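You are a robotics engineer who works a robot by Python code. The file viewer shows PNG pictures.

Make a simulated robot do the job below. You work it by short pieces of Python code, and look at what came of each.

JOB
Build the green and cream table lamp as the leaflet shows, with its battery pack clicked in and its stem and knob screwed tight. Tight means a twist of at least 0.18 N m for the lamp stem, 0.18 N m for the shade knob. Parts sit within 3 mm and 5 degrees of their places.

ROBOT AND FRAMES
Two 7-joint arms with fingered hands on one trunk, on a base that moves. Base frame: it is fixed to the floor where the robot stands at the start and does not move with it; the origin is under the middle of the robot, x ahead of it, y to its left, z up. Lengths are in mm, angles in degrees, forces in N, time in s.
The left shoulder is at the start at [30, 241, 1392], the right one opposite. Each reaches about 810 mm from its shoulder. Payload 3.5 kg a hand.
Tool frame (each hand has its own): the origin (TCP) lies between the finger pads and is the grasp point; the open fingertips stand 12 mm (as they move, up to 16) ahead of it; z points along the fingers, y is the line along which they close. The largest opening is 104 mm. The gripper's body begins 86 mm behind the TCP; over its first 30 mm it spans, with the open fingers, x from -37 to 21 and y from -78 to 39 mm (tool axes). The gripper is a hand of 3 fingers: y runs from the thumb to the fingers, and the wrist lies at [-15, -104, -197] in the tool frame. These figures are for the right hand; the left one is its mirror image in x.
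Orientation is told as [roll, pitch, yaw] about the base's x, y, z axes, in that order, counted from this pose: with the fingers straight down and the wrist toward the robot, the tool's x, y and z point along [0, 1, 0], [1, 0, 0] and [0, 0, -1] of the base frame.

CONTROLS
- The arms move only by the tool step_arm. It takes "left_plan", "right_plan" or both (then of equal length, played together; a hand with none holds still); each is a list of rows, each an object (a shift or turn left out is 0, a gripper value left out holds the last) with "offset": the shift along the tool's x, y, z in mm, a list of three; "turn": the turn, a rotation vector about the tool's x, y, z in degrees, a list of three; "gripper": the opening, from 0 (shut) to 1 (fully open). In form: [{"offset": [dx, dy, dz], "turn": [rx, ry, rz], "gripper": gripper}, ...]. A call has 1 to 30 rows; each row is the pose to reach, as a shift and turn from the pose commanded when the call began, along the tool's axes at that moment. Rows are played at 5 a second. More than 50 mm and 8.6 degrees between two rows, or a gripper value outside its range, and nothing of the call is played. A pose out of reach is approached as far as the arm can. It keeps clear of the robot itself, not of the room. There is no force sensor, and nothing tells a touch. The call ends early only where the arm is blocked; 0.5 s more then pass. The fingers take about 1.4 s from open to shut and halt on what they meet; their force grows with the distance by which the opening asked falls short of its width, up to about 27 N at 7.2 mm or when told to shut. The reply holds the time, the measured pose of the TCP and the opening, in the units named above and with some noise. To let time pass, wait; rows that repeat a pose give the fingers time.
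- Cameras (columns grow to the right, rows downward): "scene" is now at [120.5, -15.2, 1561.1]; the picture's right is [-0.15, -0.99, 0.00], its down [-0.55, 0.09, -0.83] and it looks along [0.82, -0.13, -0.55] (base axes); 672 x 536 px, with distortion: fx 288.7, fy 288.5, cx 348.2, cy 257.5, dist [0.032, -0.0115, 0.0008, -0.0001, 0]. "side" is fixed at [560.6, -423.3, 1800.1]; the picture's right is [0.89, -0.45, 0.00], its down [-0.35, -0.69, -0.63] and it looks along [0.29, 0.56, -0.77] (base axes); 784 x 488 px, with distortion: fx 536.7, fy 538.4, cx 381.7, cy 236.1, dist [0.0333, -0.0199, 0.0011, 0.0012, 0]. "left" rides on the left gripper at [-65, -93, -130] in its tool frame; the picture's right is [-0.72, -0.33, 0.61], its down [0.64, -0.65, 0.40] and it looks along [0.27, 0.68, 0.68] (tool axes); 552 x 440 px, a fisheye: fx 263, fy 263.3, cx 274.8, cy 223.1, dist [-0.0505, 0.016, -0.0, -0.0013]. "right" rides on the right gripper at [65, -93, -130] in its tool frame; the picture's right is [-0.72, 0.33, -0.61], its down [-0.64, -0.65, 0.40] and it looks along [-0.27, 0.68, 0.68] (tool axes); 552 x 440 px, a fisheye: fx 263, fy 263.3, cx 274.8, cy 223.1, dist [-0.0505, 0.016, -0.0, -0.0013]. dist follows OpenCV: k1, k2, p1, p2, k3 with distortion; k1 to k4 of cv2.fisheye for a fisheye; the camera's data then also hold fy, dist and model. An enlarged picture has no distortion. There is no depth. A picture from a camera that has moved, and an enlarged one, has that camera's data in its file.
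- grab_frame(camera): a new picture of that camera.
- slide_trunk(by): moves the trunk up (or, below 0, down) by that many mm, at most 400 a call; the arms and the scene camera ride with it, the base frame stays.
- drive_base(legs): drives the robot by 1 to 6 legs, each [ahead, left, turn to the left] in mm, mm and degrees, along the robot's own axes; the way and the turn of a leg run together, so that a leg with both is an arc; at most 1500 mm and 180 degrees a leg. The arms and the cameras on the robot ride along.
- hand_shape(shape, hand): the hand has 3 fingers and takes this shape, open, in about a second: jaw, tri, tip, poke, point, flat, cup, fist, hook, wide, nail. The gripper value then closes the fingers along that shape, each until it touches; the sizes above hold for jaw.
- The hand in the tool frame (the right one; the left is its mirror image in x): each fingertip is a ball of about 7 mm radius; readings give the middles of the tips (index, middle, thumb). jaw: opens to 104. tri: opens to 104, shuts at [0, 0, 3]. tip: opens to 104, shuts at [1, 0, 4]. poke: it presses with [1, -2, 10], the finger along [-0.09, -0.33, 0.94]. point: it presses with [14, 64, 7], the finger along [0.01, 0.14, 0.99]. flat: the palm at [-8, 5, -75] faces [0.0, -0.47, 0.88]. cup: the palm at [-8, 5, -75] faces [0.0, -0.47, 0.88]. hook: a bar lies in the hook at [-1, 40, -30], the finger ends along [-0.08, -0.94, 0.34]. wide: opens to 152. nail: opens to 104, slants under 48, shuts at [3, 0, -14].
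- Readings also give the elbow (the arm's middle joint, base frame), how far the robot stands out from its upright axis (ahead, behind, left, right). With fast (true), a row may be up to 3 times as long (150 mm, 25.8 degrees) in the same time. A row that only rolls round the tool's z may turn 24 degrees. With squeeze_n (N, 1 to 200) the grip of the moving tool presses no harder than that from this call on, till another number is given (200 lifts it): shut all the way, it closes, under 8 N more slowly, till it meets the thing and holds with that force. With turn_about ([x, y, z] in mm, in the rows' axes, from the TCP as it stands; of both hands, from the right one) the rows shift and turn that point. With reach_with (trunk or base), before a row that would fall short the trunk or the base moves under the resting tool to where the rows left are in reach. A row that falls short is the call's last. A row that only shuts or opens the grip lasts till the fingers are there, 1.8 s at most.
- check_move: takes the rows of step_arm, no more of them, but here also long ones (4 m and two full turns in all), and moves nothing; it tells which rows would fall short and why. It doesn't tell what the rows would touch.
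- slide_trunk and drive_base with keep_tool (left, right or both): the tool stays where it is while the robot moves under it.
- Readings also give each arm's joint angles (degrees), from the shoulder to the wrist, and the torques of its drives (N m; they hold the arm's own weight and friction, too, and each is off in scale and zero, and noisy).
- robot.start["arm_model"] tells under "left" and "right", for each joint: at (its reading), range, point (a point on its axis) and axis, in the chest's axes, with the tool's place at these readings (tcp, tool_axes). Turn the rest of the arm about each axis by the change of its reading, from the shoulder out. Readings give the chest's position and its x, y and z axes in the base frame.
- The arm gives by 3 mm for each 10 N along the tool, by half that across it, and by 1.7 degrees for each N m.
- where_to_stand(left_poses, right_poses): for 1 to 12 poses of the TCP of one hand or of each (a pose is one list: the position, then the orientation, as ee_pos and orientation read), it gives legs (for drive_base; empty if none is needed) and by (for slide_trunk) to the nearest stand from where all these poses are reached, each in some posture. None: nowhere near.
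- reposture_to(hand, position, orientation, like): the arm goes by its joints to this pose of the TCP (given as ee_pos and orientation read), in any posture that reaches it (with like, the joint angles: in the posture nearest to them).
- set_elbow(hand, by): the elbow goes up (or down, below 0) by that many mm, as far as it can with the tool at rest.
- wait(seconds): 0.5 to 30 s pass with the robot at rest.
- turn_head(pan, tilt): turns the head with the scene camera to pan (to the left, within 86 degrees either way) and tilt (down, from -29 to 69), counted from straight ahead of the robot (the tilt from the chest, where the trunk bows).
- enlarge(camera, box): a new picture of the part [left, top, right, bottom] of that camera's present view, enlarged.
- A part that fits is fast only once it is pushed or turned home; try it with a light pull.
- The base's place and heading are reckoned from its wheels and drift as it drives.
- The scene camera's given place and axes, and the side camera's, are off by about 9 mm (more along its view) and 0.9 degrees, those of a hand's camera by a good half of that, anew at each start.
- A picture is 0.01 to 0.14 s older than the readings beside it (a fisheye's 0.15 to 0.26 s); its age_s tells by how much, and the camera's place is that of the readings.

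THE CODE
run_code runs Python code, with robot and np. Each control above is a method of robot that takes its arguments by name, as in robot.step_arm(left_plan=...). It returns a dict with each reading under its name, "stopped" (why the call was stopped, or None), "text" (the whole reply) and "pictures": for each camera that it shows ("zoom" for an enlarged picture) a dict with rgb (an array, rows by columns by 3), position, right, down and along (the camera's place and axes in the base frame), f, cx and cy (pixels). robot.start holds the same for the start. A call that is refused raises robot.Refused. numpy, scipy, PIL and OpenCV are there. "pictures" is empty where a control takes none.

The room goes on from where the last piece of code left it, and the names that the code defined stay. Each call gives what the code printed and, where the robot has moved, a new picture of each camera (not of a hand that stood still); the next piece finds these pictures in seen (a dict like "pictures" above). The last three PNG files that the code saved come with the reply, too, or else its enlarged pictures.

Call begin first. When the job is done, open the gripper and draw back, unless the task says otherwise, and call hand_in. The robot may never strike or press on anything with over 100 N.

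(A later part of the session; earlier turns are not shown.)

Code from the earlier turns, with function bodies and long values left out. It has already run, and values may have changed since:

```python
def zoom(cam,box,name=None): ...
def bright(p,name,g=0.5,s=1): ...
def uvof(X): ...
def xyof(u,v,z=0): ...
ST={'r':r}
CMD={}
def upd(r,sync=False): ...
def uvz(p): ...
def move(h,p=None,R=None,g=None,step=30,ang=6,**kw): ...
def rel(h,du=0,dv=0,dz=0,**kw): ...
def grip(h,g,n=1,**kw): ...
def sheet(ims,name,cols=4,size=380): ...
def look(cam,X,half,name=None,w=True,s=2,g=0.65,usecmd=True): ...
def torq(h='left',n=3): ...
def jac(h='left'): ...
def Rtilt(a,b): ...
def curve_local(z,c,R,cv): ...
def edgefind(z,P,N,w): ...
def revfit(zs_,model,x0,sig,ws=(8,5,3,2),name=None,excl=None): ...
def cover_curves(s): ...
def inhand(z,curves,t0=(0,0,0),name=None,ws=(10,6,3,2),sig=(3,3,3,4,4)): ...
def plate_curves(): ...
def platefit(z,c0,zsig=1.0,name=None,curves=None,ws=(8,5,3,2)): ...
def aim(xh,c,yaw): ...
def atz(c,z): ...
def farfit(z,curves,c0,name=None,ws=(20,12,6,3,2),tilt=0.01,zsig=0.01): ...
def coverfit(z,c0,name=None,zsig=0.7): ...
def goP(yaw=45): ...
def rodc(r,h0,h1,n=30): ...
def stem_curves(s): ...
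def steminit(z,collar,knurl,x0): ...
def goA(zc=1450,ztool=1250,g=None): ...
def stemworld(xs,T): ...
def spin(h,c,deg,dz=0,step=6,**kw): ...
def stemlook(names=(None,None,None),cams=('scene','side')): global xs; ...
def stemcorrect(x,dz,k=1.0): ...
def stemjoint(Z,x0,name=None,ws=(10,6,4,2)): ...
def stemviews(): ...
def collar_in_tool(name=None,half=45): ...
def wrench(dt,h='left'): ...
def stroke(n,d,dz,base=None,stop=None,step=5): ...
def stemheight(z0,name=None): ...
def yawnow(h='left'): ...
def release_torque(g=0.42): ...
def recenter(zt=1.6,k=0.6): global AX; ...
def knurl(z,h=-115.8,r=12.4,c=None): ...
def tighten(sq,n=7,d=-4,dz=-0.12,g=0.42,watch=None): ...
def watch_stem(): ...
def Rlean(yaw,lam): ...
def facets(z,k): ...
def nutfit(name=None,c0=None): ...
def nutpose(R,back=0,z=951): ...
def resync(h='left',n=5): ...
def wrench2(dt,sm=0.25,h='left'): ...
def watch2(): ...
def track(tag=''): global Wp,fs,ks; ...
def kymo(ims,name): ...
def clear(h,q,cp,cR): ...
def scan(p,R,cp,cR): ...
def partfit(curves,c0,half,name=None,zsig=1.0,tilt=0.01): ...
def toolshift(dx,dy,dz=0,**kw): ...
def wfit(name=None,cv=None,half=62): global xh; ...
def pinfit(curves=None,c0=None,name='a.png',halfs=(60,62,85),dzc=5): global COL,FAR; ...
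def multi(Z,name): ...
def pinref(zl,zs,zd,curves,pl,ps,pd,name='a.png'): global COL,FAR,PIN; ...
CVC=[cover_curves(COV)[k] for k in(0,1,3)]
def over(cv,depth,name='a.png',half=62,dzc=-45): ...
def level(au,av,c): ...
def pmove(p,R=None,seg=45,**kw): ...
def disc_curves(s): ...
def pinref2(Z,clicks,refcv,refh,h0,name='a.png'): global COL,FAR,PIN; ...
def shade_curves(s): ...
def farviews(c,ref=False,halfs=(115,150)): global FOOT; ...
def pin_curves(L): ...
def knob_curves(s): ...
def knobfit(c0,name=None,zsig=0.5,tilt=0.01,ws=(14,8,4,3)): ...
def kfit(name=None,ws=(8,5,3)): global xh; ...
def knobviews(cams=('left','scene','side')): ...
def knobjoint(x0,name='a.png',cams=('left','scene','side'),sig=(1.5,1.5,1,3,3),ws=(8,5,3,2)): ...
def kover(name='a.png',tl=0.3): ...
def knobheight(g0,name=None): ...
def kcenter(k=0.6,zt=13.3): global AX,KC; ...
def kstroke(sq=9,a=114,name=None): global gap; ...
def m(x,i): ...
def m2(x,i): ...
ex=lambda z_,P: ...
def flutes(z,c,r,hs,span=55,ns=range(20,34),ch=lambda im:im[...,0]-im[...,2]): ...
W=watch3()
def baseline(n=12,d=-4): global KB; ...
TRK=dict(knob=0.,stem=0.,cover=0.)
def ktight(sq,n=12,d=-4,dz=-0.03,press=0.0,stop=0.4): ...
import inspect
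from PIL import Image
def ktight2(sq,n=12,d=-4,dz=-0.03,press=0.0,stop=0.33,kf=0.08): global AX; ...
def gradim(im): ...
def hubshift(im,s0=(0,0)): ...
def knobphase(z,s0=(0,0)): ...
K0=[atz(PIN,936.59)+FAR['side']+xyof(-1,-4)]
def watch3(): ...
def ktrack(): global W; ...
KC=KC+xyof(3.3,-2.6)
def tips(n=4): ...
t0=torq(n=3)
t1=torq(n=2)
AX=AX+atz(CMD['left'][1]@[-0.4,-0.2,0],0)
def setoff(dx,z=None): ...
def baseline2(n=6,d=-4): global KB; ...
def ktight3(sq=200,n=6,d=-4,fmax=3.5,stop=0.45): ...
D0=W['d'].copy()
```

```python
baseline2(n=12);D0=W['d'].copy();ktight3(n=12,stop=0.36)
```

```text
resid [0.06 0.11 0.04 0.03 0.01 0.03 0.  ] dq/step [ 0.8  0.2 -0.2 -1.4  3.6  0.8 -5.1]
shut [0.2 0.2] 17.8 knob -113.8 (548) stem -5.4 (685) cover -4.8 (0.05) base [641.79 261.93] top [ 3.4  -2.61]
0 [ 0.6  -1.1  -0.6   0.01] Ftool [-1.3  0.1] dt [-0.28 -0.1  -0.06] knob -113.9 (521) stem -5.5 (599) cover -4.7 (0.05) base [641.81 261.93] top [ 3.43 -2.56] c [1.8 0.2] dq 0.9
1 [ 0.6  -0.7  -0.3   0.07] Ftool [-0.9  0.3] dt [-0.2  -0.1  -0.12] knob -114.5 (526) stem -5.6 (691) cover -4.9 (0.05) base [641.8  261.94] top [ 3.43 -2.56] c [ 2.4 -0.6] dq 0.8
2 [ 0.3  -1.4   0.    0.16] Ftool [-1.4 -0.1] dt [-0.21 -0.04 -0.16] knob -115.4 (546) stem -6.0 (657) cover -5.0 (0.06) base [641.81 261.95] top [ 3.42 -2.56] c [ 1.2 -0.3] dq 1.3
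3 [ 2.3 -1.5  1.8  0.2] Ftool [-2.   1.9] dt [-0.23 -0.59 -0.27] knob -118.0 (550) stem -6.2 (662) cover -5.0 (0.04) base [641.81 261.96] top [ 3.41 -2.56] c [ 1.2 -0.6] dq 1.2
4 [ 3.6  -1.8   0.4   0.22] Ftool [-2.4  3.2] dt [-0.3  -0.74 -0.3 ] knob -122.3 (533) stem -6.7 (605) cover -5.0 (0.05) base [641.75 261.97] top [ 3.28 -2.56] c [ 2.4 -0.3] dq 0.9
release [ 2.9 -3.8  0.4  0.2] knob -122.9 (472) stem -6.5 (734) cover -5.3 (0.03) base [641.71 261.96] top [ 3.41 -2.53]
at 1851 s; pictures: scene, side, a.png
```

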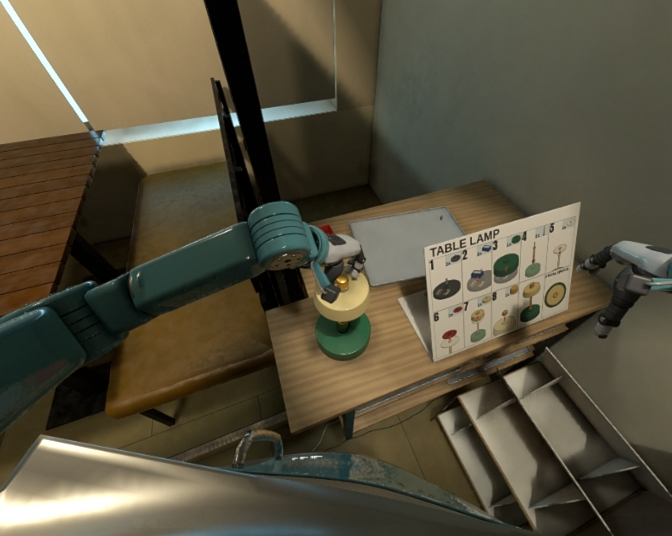

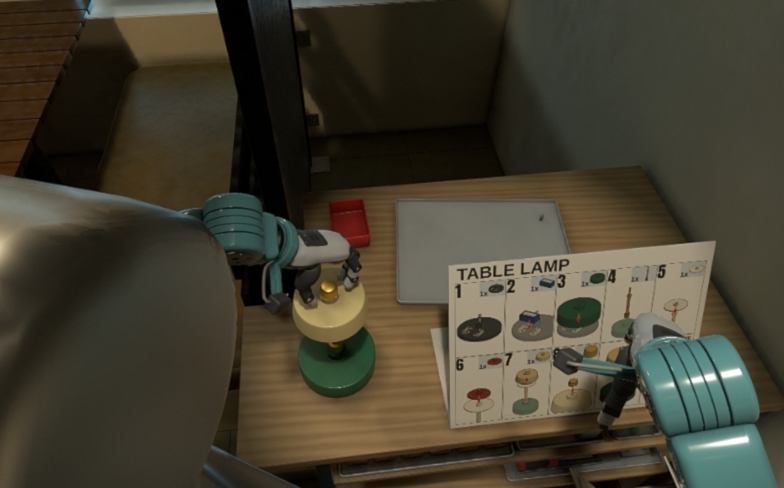

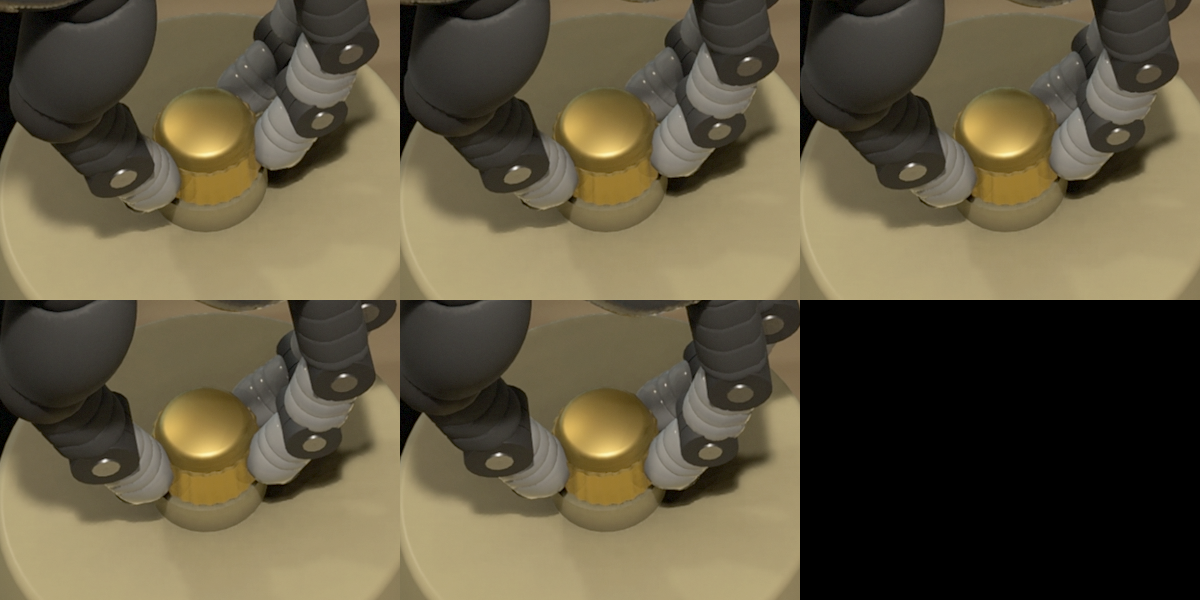

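```python
for k in range(2):
    baseline2(n=7);D0=W['d'].copy();ktight3(n=7,stop=0.36,fmax=4.2)
```

```text
resid [0.04 0.08 0.04 0.02 0.01 0.01 0.01] dq/step [ 0.8  0.5 -0.2 -1.1  3.5  1.6 -4.8]
shut [1.3 1.5] 17.8 knob -122.5 (507) stem -6.8 (693) cover -5.5 (0.05) base [641.72 261.96] top [ 3.4  -2.54]
0 [-1.3   0.4  -0.1   0.04] Ftool [ 0.9 -1. ] dt [0.09 0.27 0.01] knob -123.0 (524) stem -6.8 (620) cover -5.3 (0.06) base [641.72 261.94] top [ 3.42 -2.54] c [1.2 1. ] dq 0.4
1 [-2.4   1.4   0.5   0.19] Ftool [ 2.2 -1.7] dt [ 0.39  0.53 -0.04] knob -124.2 (506) stem -6.7 (590) cover -5.1 (0.04) base [641.75 261.93] top [ 3.47 -2.56] c [1.2 1.2] dq 0.7
2 [-3.6   0.4   0.5   0.29] Ftool [ 1.5 -3.3] dt [ 0.23  0.79 -0.1 ] knob -125.4 (449) stem -7.1 (739) cover -5.5 (0.05) base [641.76 261.94] top [ 3.48 -2.58] c [1.2 1.3] dq 1.4
3 [-2.5  -4.8  -0.    0.13] Ftool [-4.1 -3.6] dt [-1.02  0.47 -0.19] knob -126.4 (594) stem -7.2 (690) cover -5.3 (0.04) base [641.69 262.11] top [ 3.58 -2.22] c [3.4 1.7] dq 0.7
release [-2.7  -4.4   0.    0.12] knob -126.7 (426) stem -7.3 (604) cover -5.7 (0.07) base [641.59 262.1 ] top [ 3.3  -2.31]
resid [0.04 0.09 0.01 0.03 0.01 0.01 0.01] dq/step [ 0.8  0.5 -0.2 -1.2  3.6  1.7 -4.9]
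shut [1.9 0.6] 17.5 knob -126.5 (485) stem -7.2 (657) cover -5.9 (0.03) base [641.58 262.12] top [ 3.21 -2.32]
0 [-0.5   0.9   0.    0.05] Ftool [ 1.  -0.1] dt [0.25 0.15 0.01] knob -126.4 (420) stem -7.4 (626) cover -5.7 (0.07) base [641.56 262.12] top [ 3.25 -2.32] c [1.6 0.3] dq 0.6
1 [0.4  0.5  0.4  0.03] Ftool [0.3 0.6] dt [ 0.11 -0.05 -0.02] knob -127.0 (464) stem -7.2 (639) cover -5.8 (0.06) base [641.58 262.11] top [ 3.22 -2.34] c [ 1.9 -0.3] dq 0.8
2 [ 2.4  -2.9  -0.5  -0.02] Ftool [-3.5  1.4] dt [-0.67 -0.53 -0.15] knob -126.8 (495) stem -7.2 (612) cover -5.7 (0.05) base [641.56 262.13] top [ 3.21 -2.32] c [ 3.6 -0.3] dq 0.6
3 [ 3.5  -3.7  -0.6   0.05] Ftool [-4.4  2.5] dt [-0.76 -0.69 -0.22] knob -127.2 (624) stem -7.4 (657) cover -5.9 (0.05) base [641.52 262.18] top [ 3.18 -2.18] c [4.8 0.7] dq 0.7
release [ 3.2  -2.7  -0.5   0.02] knob -127.7 (390) stem -7.9 (544) cover -6.0 (0.03) base [641.55 262.12] top [ 3.25 -2.28]
at 1927 s; pictures: scene, side, a.png
```

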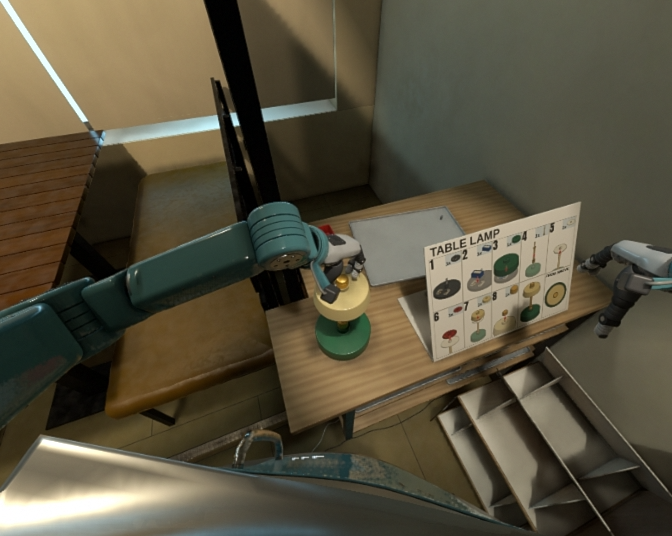

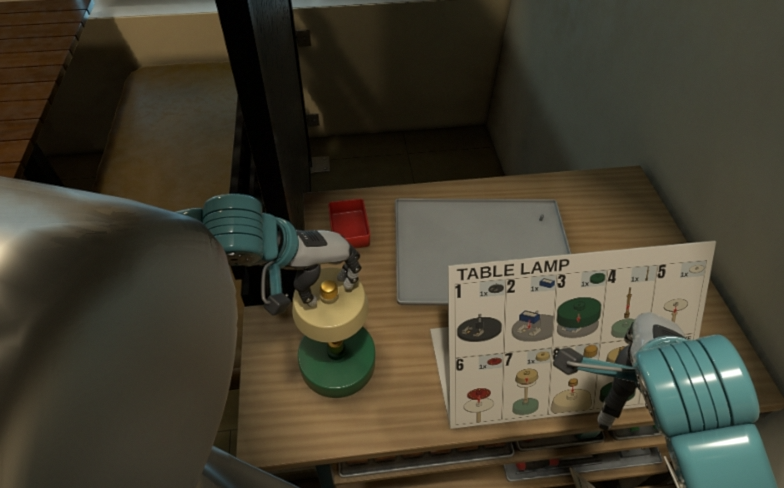

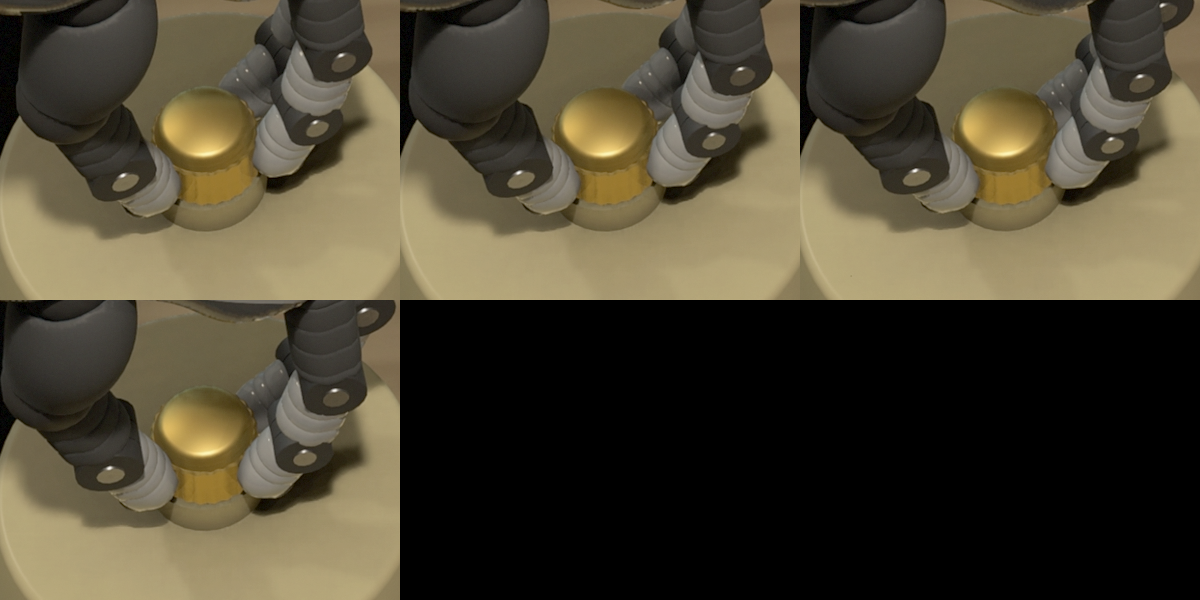

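```python
def recentre(want=0.5,sq=8,k=0.8):
    global AX
    grip('left',0.0,2,squeeze_n=sq);T,c,r=tips(5);grip('left',0.36,1)
    AX=atz(CMD['left'][0]+CMD['left'][1]@[c[0],c[1]*k,0],0);setoff(want);return c.round(1)
def quick(deg=-16,step=8):
    grip('left',0.0,2,squeeze_n=200);T,c,r=tips(2);k0=TRK['knob']-TRK['cover']
    t0=torq(n=2)
    r=spin('left',AX,deg,step=step);t1=torq(n=2);T,c2,_=tips(1);s=ktrack()
    grip('left',0.36,1);t2=torq(n=2);s2=ktrack()
    print('c',c.round(1),'->',c2.round(1),'release',wrench(t1-t2),'gain',round(k0-(TRK['knob']-TRK['cover']),1),s2)
    spin('left',AX,-deg+4,step=6);spin('left',AX,-4,step=2)
print(recentre(0.5));spin('left',AX,4,step=4);spin('left',AX,-4,step=2)
for i in range(3): quick()
```

```text
[ 2.2 -0.4]
c [0.6 1.1] -> [-1.3  1.3] release [ 1.    3.1  -0.1   0.15] gain 2.2 knob -129.8 (427) stem -7.2 (691) cover -5.8 (0.04) base [641.49 262.12] top [ 3.25 -2.3 ]
c [1.4 2.6] -> [-1.1  1.9] release [-2.4   4.3   0.    0.16] gain 0.3 knob -130.7 (402) stem -7.4 (569) cover -6.4 (0.05) base [641.55 262.11] top [ 3.3  -2.28]
c [1.6 1.5] -> [0.9 1.4] release [-0.8   2.9  -1.5   0.07] gain 1.3 knob -131.8 (411) stem -8.2 (635) cover -6.2 (0.05) base [641.55 262.11] top [ 3.31 -2.29]
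at 1966 s; pictures: scene, left, side, 3719_zoom.png, 3724_zoom.png, 3726_zoom.png
```

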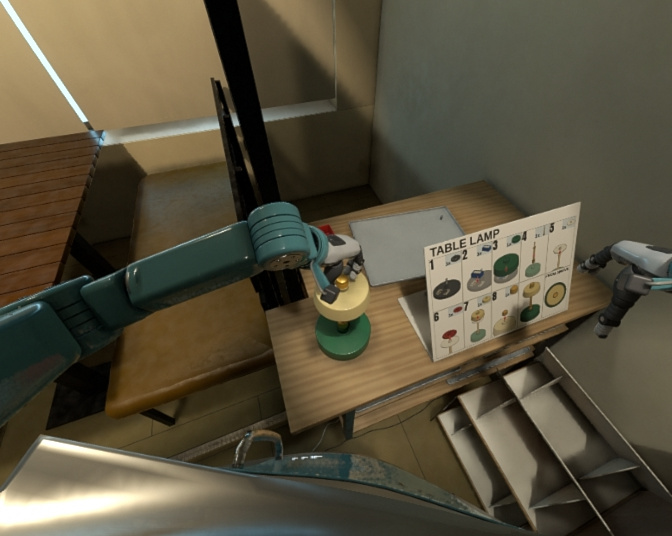

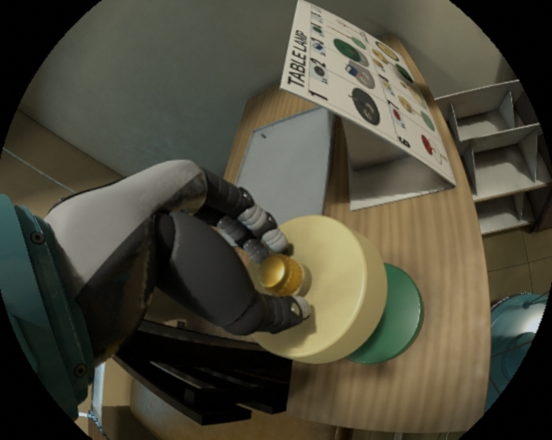

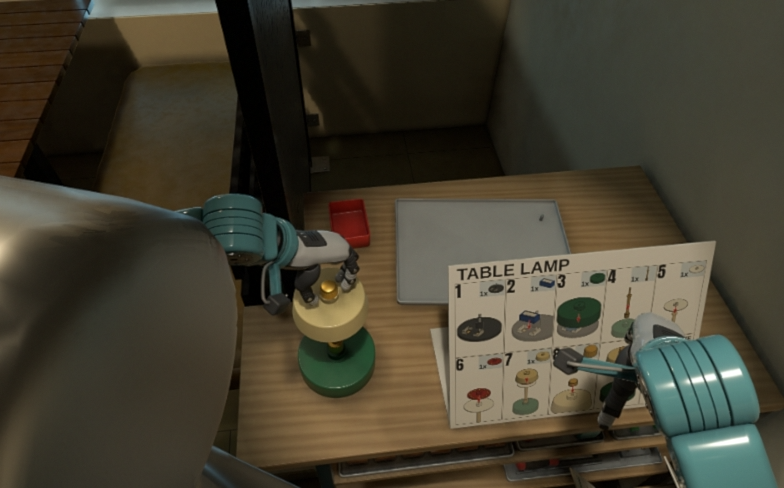

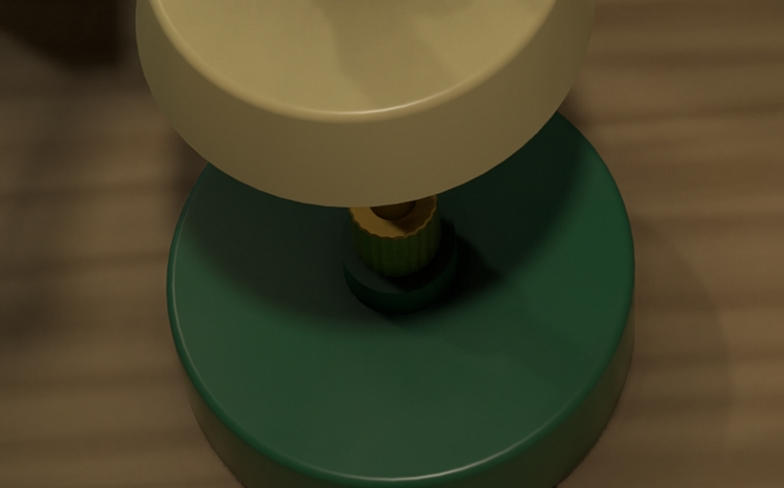

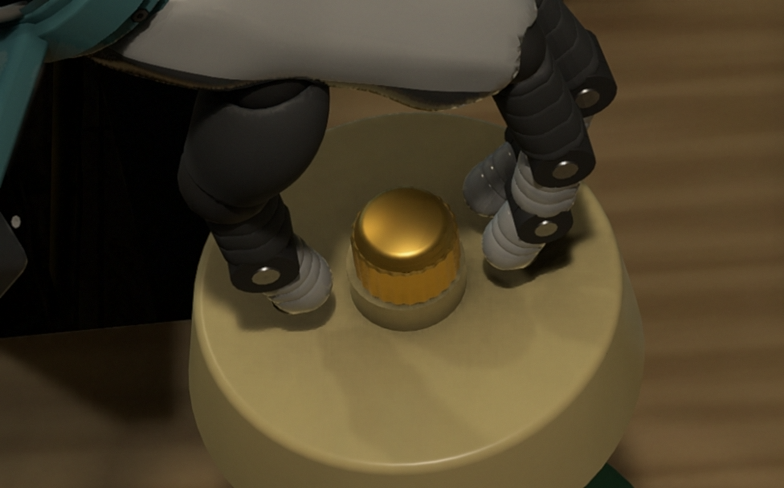

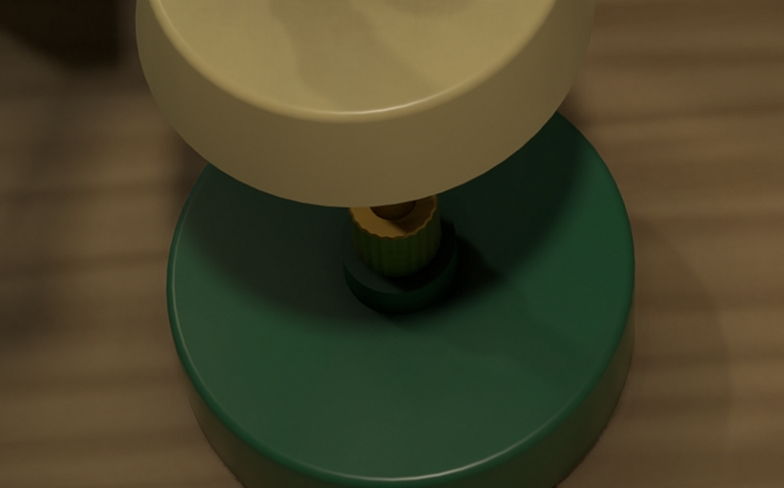

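```python
def align(want=0.3,tol=0.35):
    global AX
    for k in range(3):
        spin('left',AX,4,step=4);spin('left',AX,-4,step=2)
        grip('left',0.0,2,squeeze_n=8);T,c,r=tips(6);print(' feel',c.round(2),end='')
        if abs(c[0]-want)<tol and abs(c[1])<0.7: print();return
        grip('left',0.36,1);d=atz(CMD['left'][1]@[0.8*(c[0]-want),0.6*c[1],0],0);AX=AX+d;move('left',CMD['left'][0]+d)
    print();spin('left',AX,4,step=4);spin('left',AX,-4,step=2)
align();grip('left',0.36,1)
baseline2(n=8);align();D0=W['d'].copy();ktight3(n=8,stop=0.4,fmax=4.4)
align();D0=W['d'].copy();ktight3(n=8,stop=0.4,fmax=4.4)
```

```text
feel [ 0.46 -0.27]
resid [0.06 0.11 0.04 0.02 0.01 0.01 0.  ] dq/step [ 0.8  0.4 -0.2 -1.2  3.6  1.6 -5.1]
 feel [2.38 1.08] feel [-0.4  -0.24] feel [-0.37 -0.  ]
shut [ 1.5 -0.1] 18.2 knob -131.2 (465) stem -8.2 (619) cover -6.3 (0.05) base [641.55 262.11] top [ 3.22 -2.27]
0 [ 0.8  -0.3  -0.6  -0.01] Ftool [-0.6  0.6] dt [-0.06 -0.13 -0.01] knob -131.2 (408) stem -8.3 (639) cover -6.1 (0.04) base [641.55 262.1 ] top [ 3.23 -2.28] c [0.7 0.1] dq 1.1
1 [ 0.7   1.7  -3.3   0.15] Ftool [1.3 1.3] dt [ 0.36  0.36 -0.02] knob -131.8 (377) stem -8.3 (659) cover -6.1 (0.05) base [641.55 262.09] top [ 3.22 -2.3 ] c [ 0.7 -0.3] dq 1.0
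2 [-0.3  -0.5  -3.    0.17] Ftool [-0.4 -0.4] dt [-0.1   0.39 -0.1 ] knob -132.5 (457) stem -8.5 (717) cover -6.5 (0.05) base [641.53 262.1 ] top [ 3.27 -2.28] c [ 0.2 -0.1] dq 1.2
3 [-0.3   0.5  -3.    0.26] Ftool [ 0.6 -0.2] dt [ 0.18  0.45 -0.13] knob -133.5 (366) stem -8.7 (655) cover -6.6 (0.04) base [641.54 262.1 ] top [ 3.24 -2.3 ] c [-2.   0.3] dq 1.6
4 [5.6  0.8  0.   0.01] Ftool [-0.2  5.7] dt [ 0.23 -1.14 -0.08] knob -135.0 (235) stem -3.3 (293) cover -4.4 (0.19) base [638.32 257.83] top [1.7 5.7] c [-16.9  21.2] dq 1.2
release [ 0.8  0.2 -2.8 -0. ] knob -136.5 (11) stem -6.8 (148) cover -7.1 (0.03) base [631.94 256.73] top [-2.25 -7.3 ]
 feel [ 0.45 12.1 ] feel [-0.14 10.3 ] feel [-0.08  6.25]
shut [-40.9 142. ] 145.1 knob -134.6 (397) stem -9.5 (515) cover -5.8 (0.05) base [637.83 255.28] top [ 1.93 -4.13]
0 [ 2.1   0.6  -1.1   0.02] Ftool [-0.4  2.2] dt [ 0.16 -0.33 -0.04] knob -134.6 (373) stem -10.1 (771) cover -7.4 (0.06) base [640.18 260.32] top [ 1.93 -4.12] c [ 2.8 -4.6] dq 3.9
release [-2.5  -1.6  -3.4   0.03] knob -131.7 (65) stem -12.4 (12) cover -6.8 (0.07) base [635.92 265.21] top [3.15 2.04]
at 2092 s; pictures: scene, left, side, a.png
```

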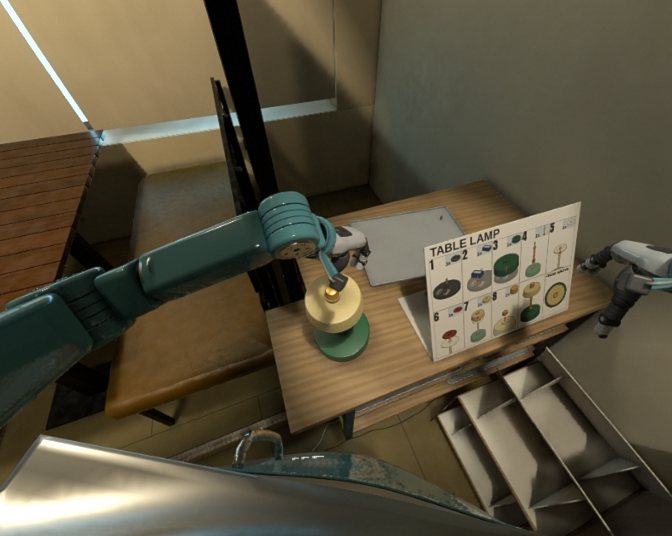

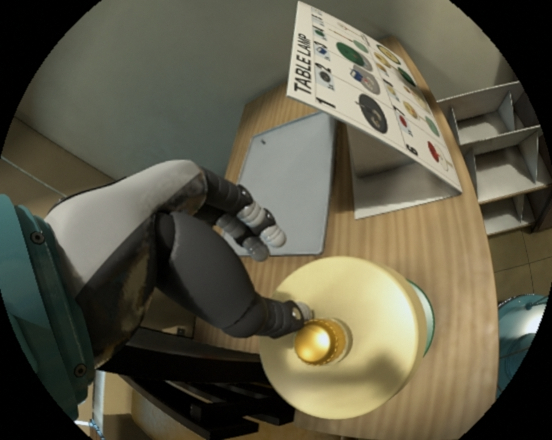

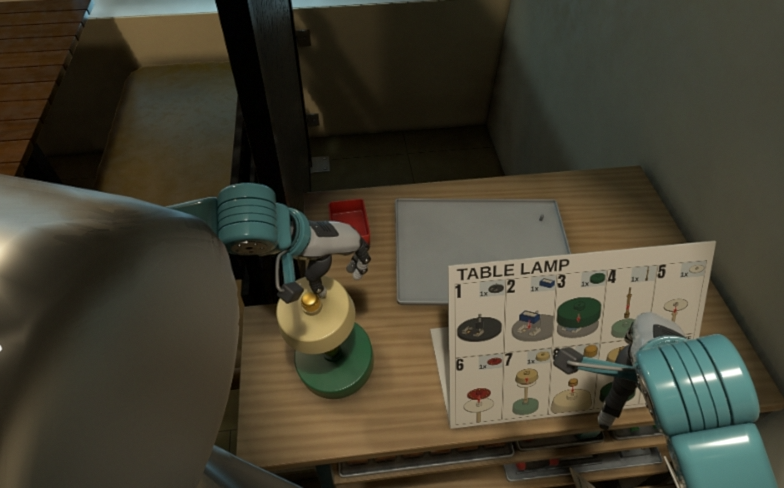

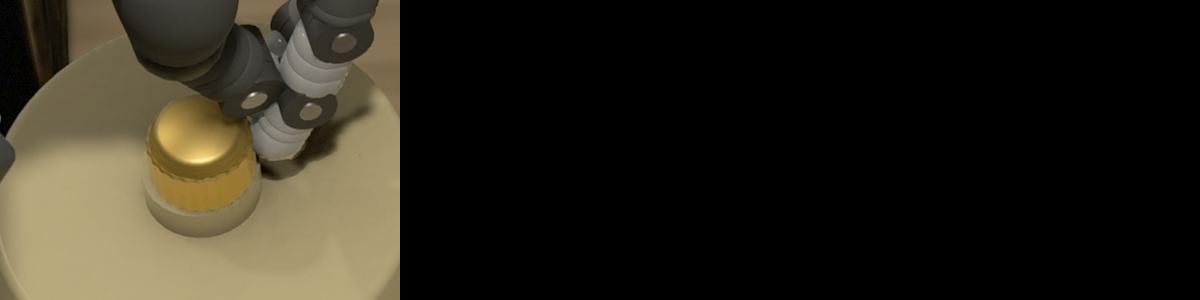

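```python
print(uvz(CMD['left'][0]),ST['r']['left_opening'],ST['r']['left_fingertips'],uvof(AX[:2]))
z1=zoom('side',[230,230,430,410]);bright(z1,'a.png',0.7,1)
z2=zoom('scene',[280,220,420,375]);bright(z2,'b.png',0.7,1)
z3=zoom('left',[230,240,450,430]);bright(z3,'c.png',0.7,1)
```

```text
[ 671.61  266.19 1124.6 ] 42.8 [[-7.6, 29.2, 3.5], [7.8, 27.1, 4.2], [-0.4, -31.0, 3.0]] [671.36 266.62]
at 2092 s; pictures: a.png, b.png, c.png
```

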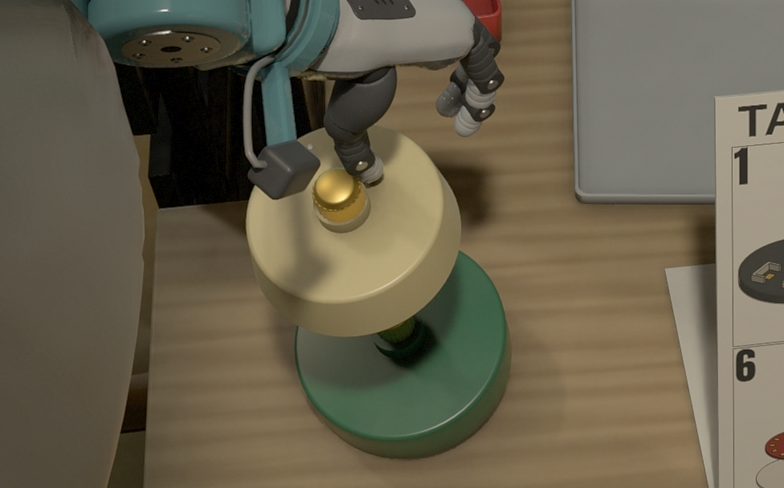

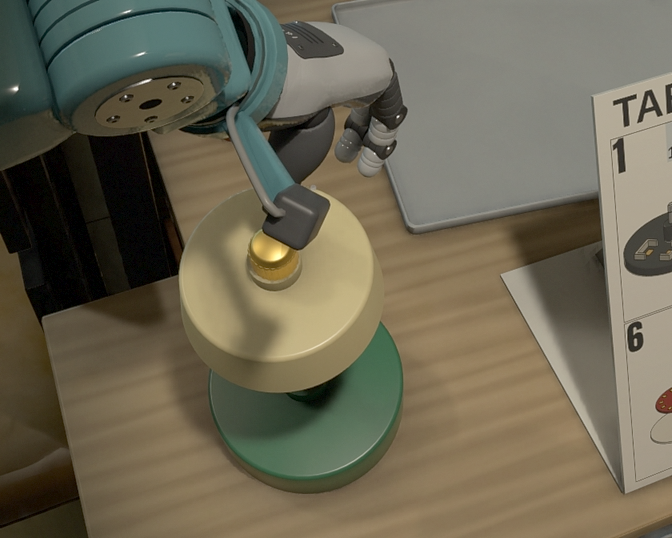

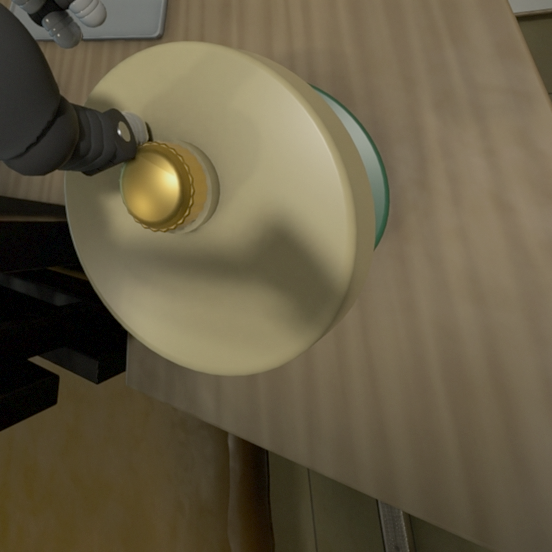

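```python
ims=[]
for k in range(2):
    rel('left',0.9*9,0.42*9,0,step=1.0);upd(robot.wait(seconds=0.5))
    z1=zoom('side',[230,230,430,410]);ims.append((255*(z1['rgb']/255.)**0.7).astype(np.uint8))
    z3=zoom('left',[230,220,450,410]);ims.append((255*(z3['rgb']/255.)**0.7).astype(np.uint8))
sheet(ims,'a.png',cols=2,size=600);print(uvz(CMD['left'][0]))
```

```text
[ 687.81  273.75 1124.6 ]
at 2098 s; pictures: scene, left, side, a.png
```

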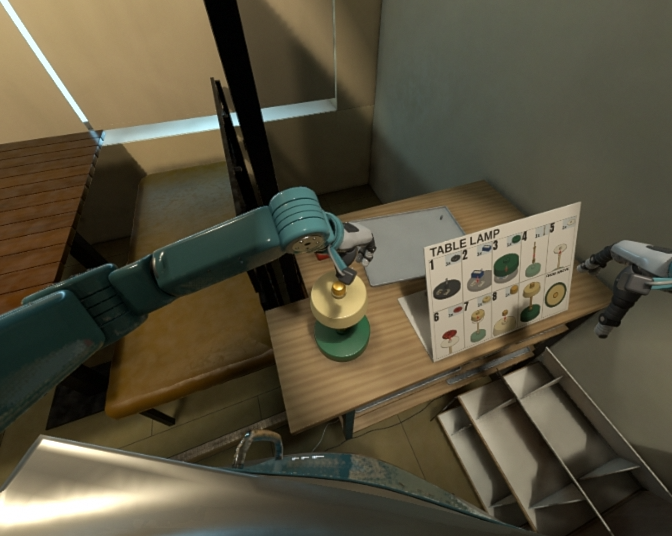

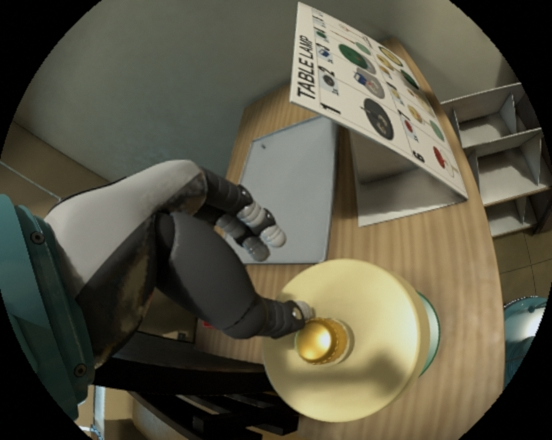

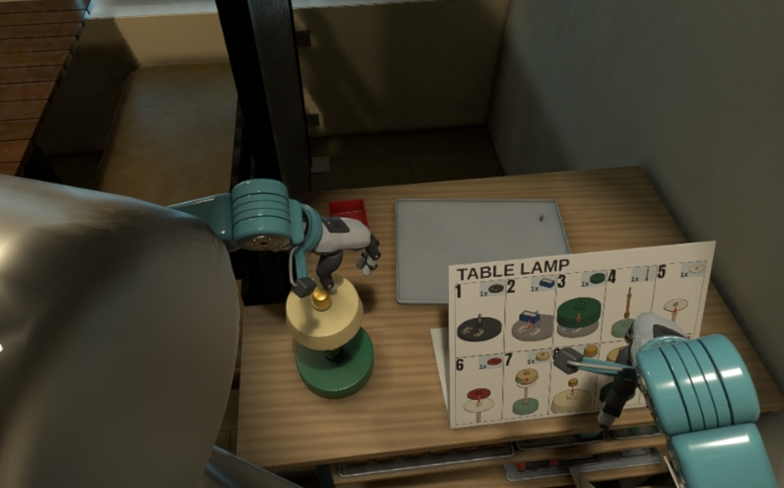

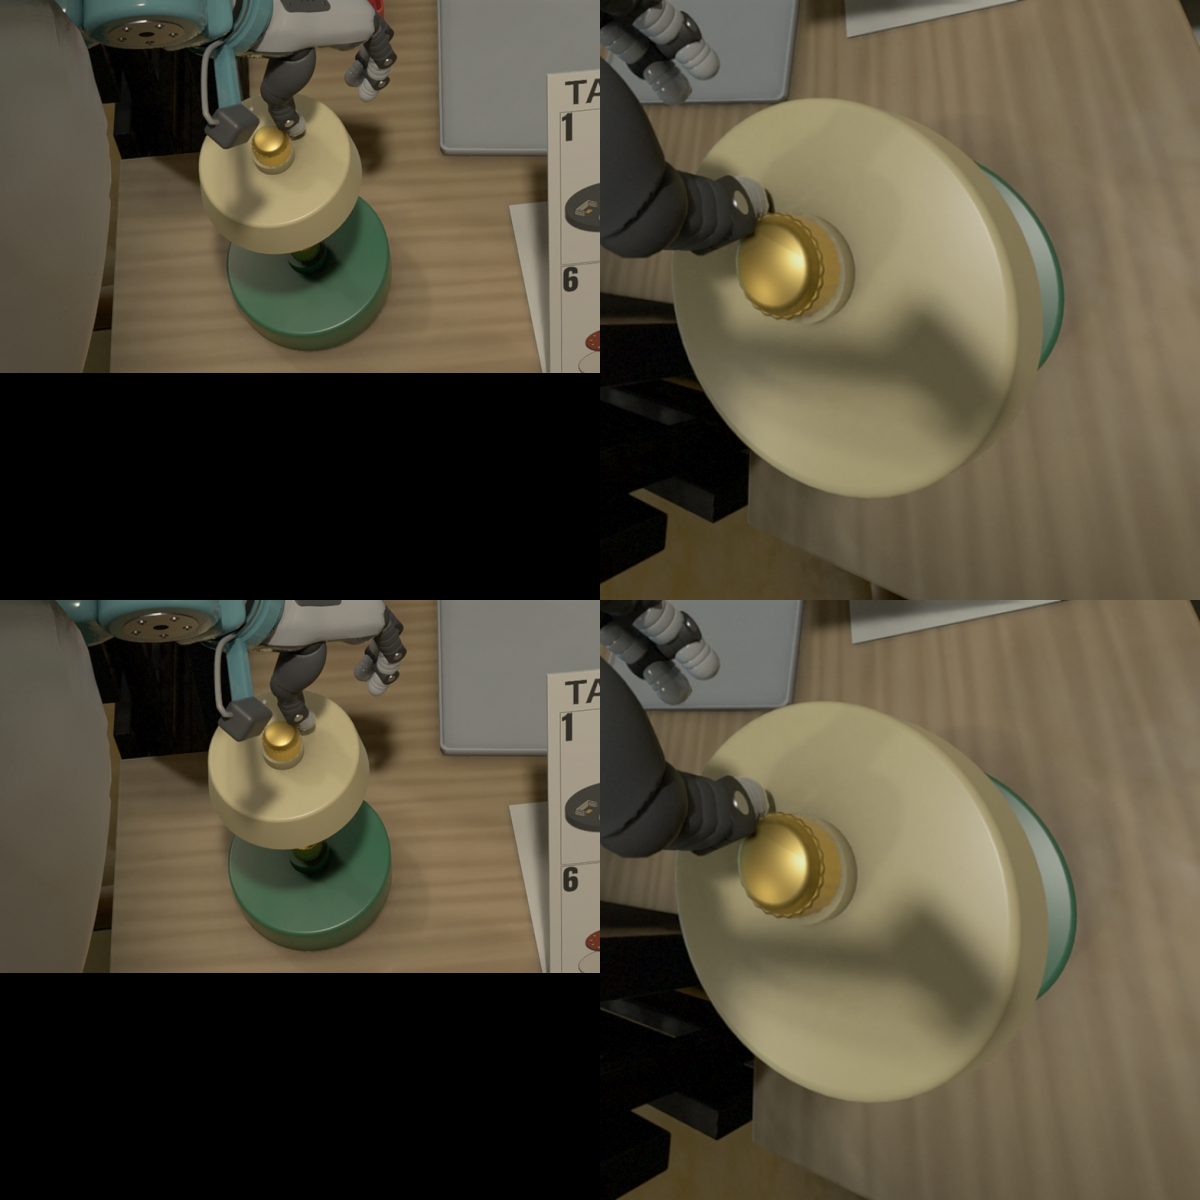

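```python
ims=[]
for k in range(2):
    rel('left',0.9*11,0.42*11,0,step=1.0);upd(robot.wait(seconds=0.5))
    z1=zoom('side',[230,230,430,410]);ims.append((255*(z1['rgb']/255.)**0.7).astype(np.uint8))
    z3=zoom('left',[230,220,450,410]);ims.append((255*(z3['rgb']/255.)**0.7).astype(np.uint8))
sheet(ims,'a.png',cols=2,size=600);print(uvz(CMD['left'][0]))
```

```text
[ 707.61  282.99 1124.6 ]
at 2104 s; pictures: scene, left, side, a.png
```

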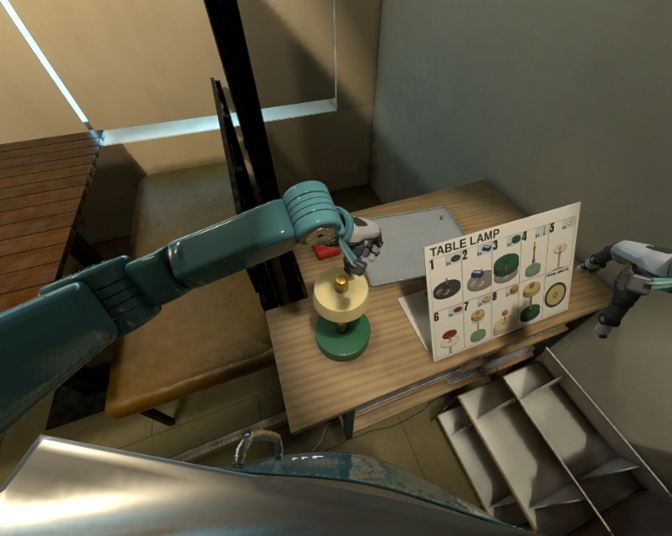

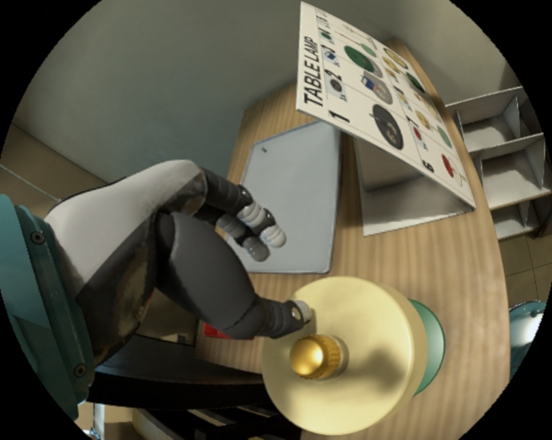

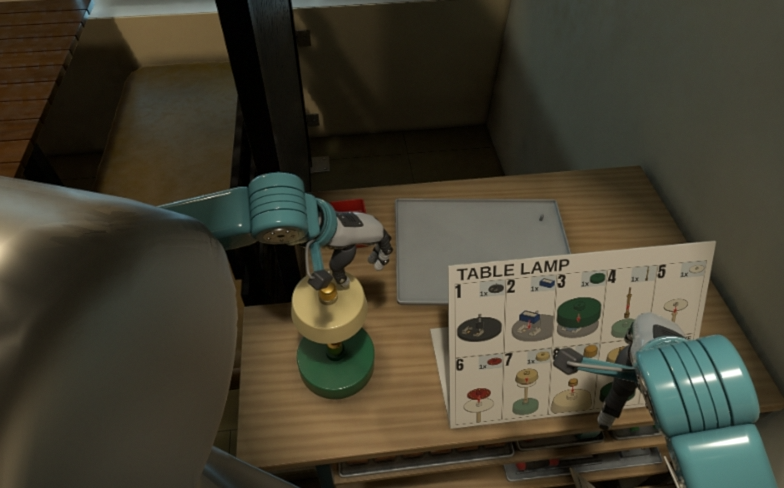

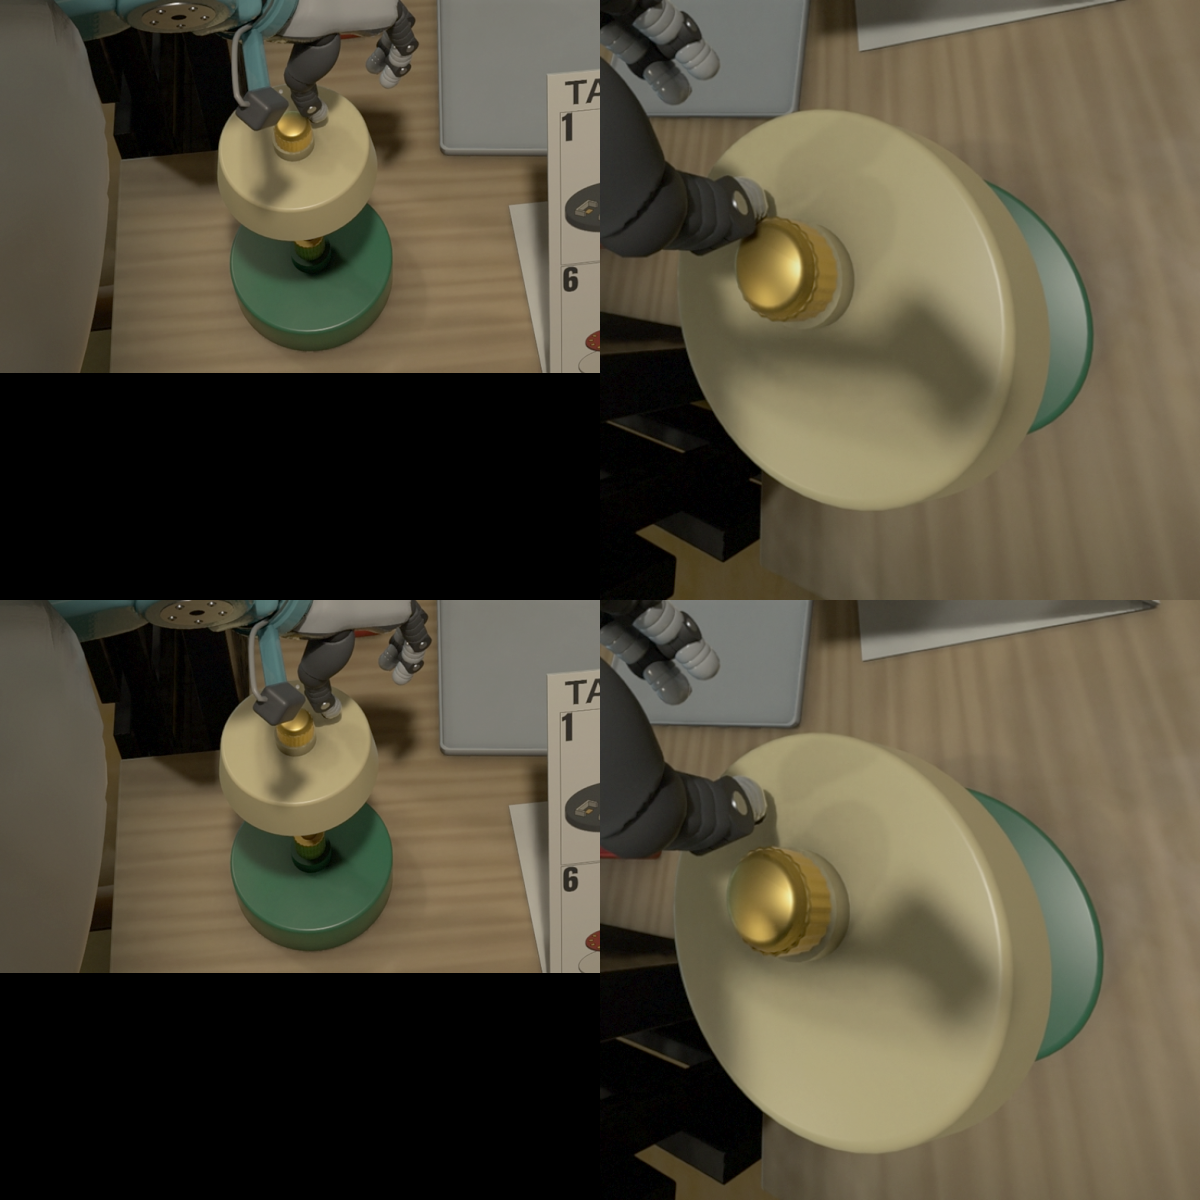

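```python
rel('left',dz=55,step=8);move('left',xyof(656,256,1180),step=15);upd(robot.wait(seconds=0.5))
K0[0]=xyof(640.2,260.3,936.59)
for i in range(3): print(ktrack())
bright(W['zk'],'a.png',0.65,1);bright(W['zn'],'b.png',0.65,1)
```

```text
knob -134.5 (445) stem -9.2 (683) cover -7.3 (0.05) base [639.85 260.08] top [ 1.6  -4.37]
knob -134.6 (429) stem -9.1 (707) cover -7.8 (0.06) base [639.83 260.08] top [ 1.6  -4.37]
knob -134.5 (437) stem -9.1 (649) cover -7.5 (0.07) base [639.85 260.07] top [ 1.6  -4.37]
at 2108 s; pictures: scene, left, side, a.png, b.png
```

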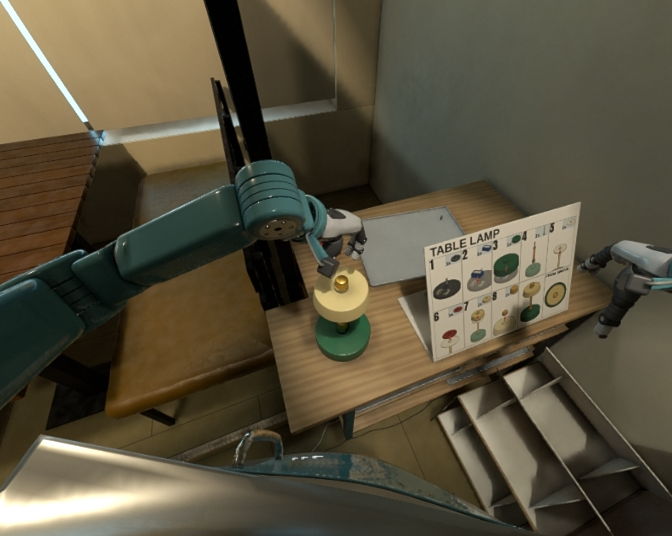

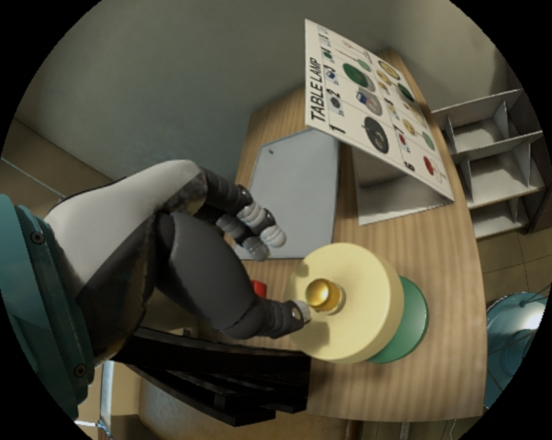

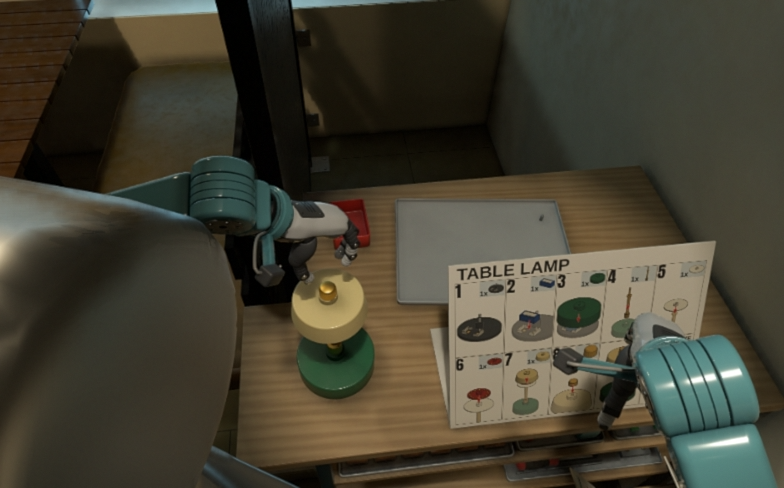

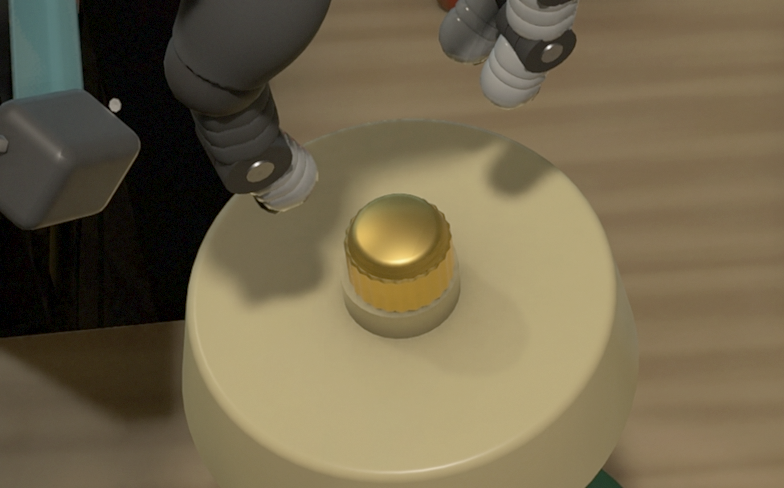

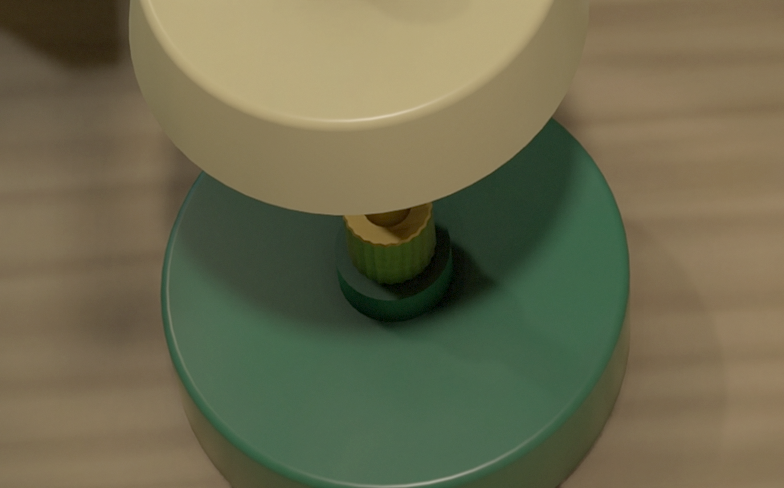

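```python
KC=xyof(657.0,255.4,1111.5);AX=xyof(655.2,255.6,0)
grip('left',0.45,1);move('left',atz(AX,1150),step=10)
c,t=knobfit(KC)
assert np.hypot(*t[:2])<4
move('left',atz(AX,1124.6),step=5)
for i in range(2):
    c,t=knobfit(KC); assert np.hypot(*t[:2])<4
spin('left',AX,4,step=4);spin('left',AX,-4,step=2)
grip('left',0.17,2,squeeze_n=8);T,c,r=tips(8);print(T.round(1).tolist(),c.round(2),r.round(2),ST['r']['left_opening'],ktrack())
grip('left',0.36,1)
```

```text
knob [ 655.92  255.04 1111.19] tilt [-0. -0.] unbiased in tool [ 1.4  -0.24 38.42]
knob [ 657.22  255.37 1111.53] tilt [0. 0.] unbiased in tool [ 2.07 -0.6  14.24]
knob [ 657.26  255.38 1111.43] tilt [0. 0.] unbiased in tool [ 1.94 -0.58 14.4 ]
[[-8.3, 16.4, 3.6], [8.4, 16.7, 3.4], [0.4, -19.9, 1.9]] [ 0.36 -0.72] 19.18 22.9 knob -134.2 (456) stem -9.6 (627) cover -7.4 (0.07) base [639.84 260.1 ] top [ 1.58 -4.33]
at 2121 s; pictures: scene, left, side, 3979_zoom.png, 3992_zoom.png, 3994_zoom.png
```

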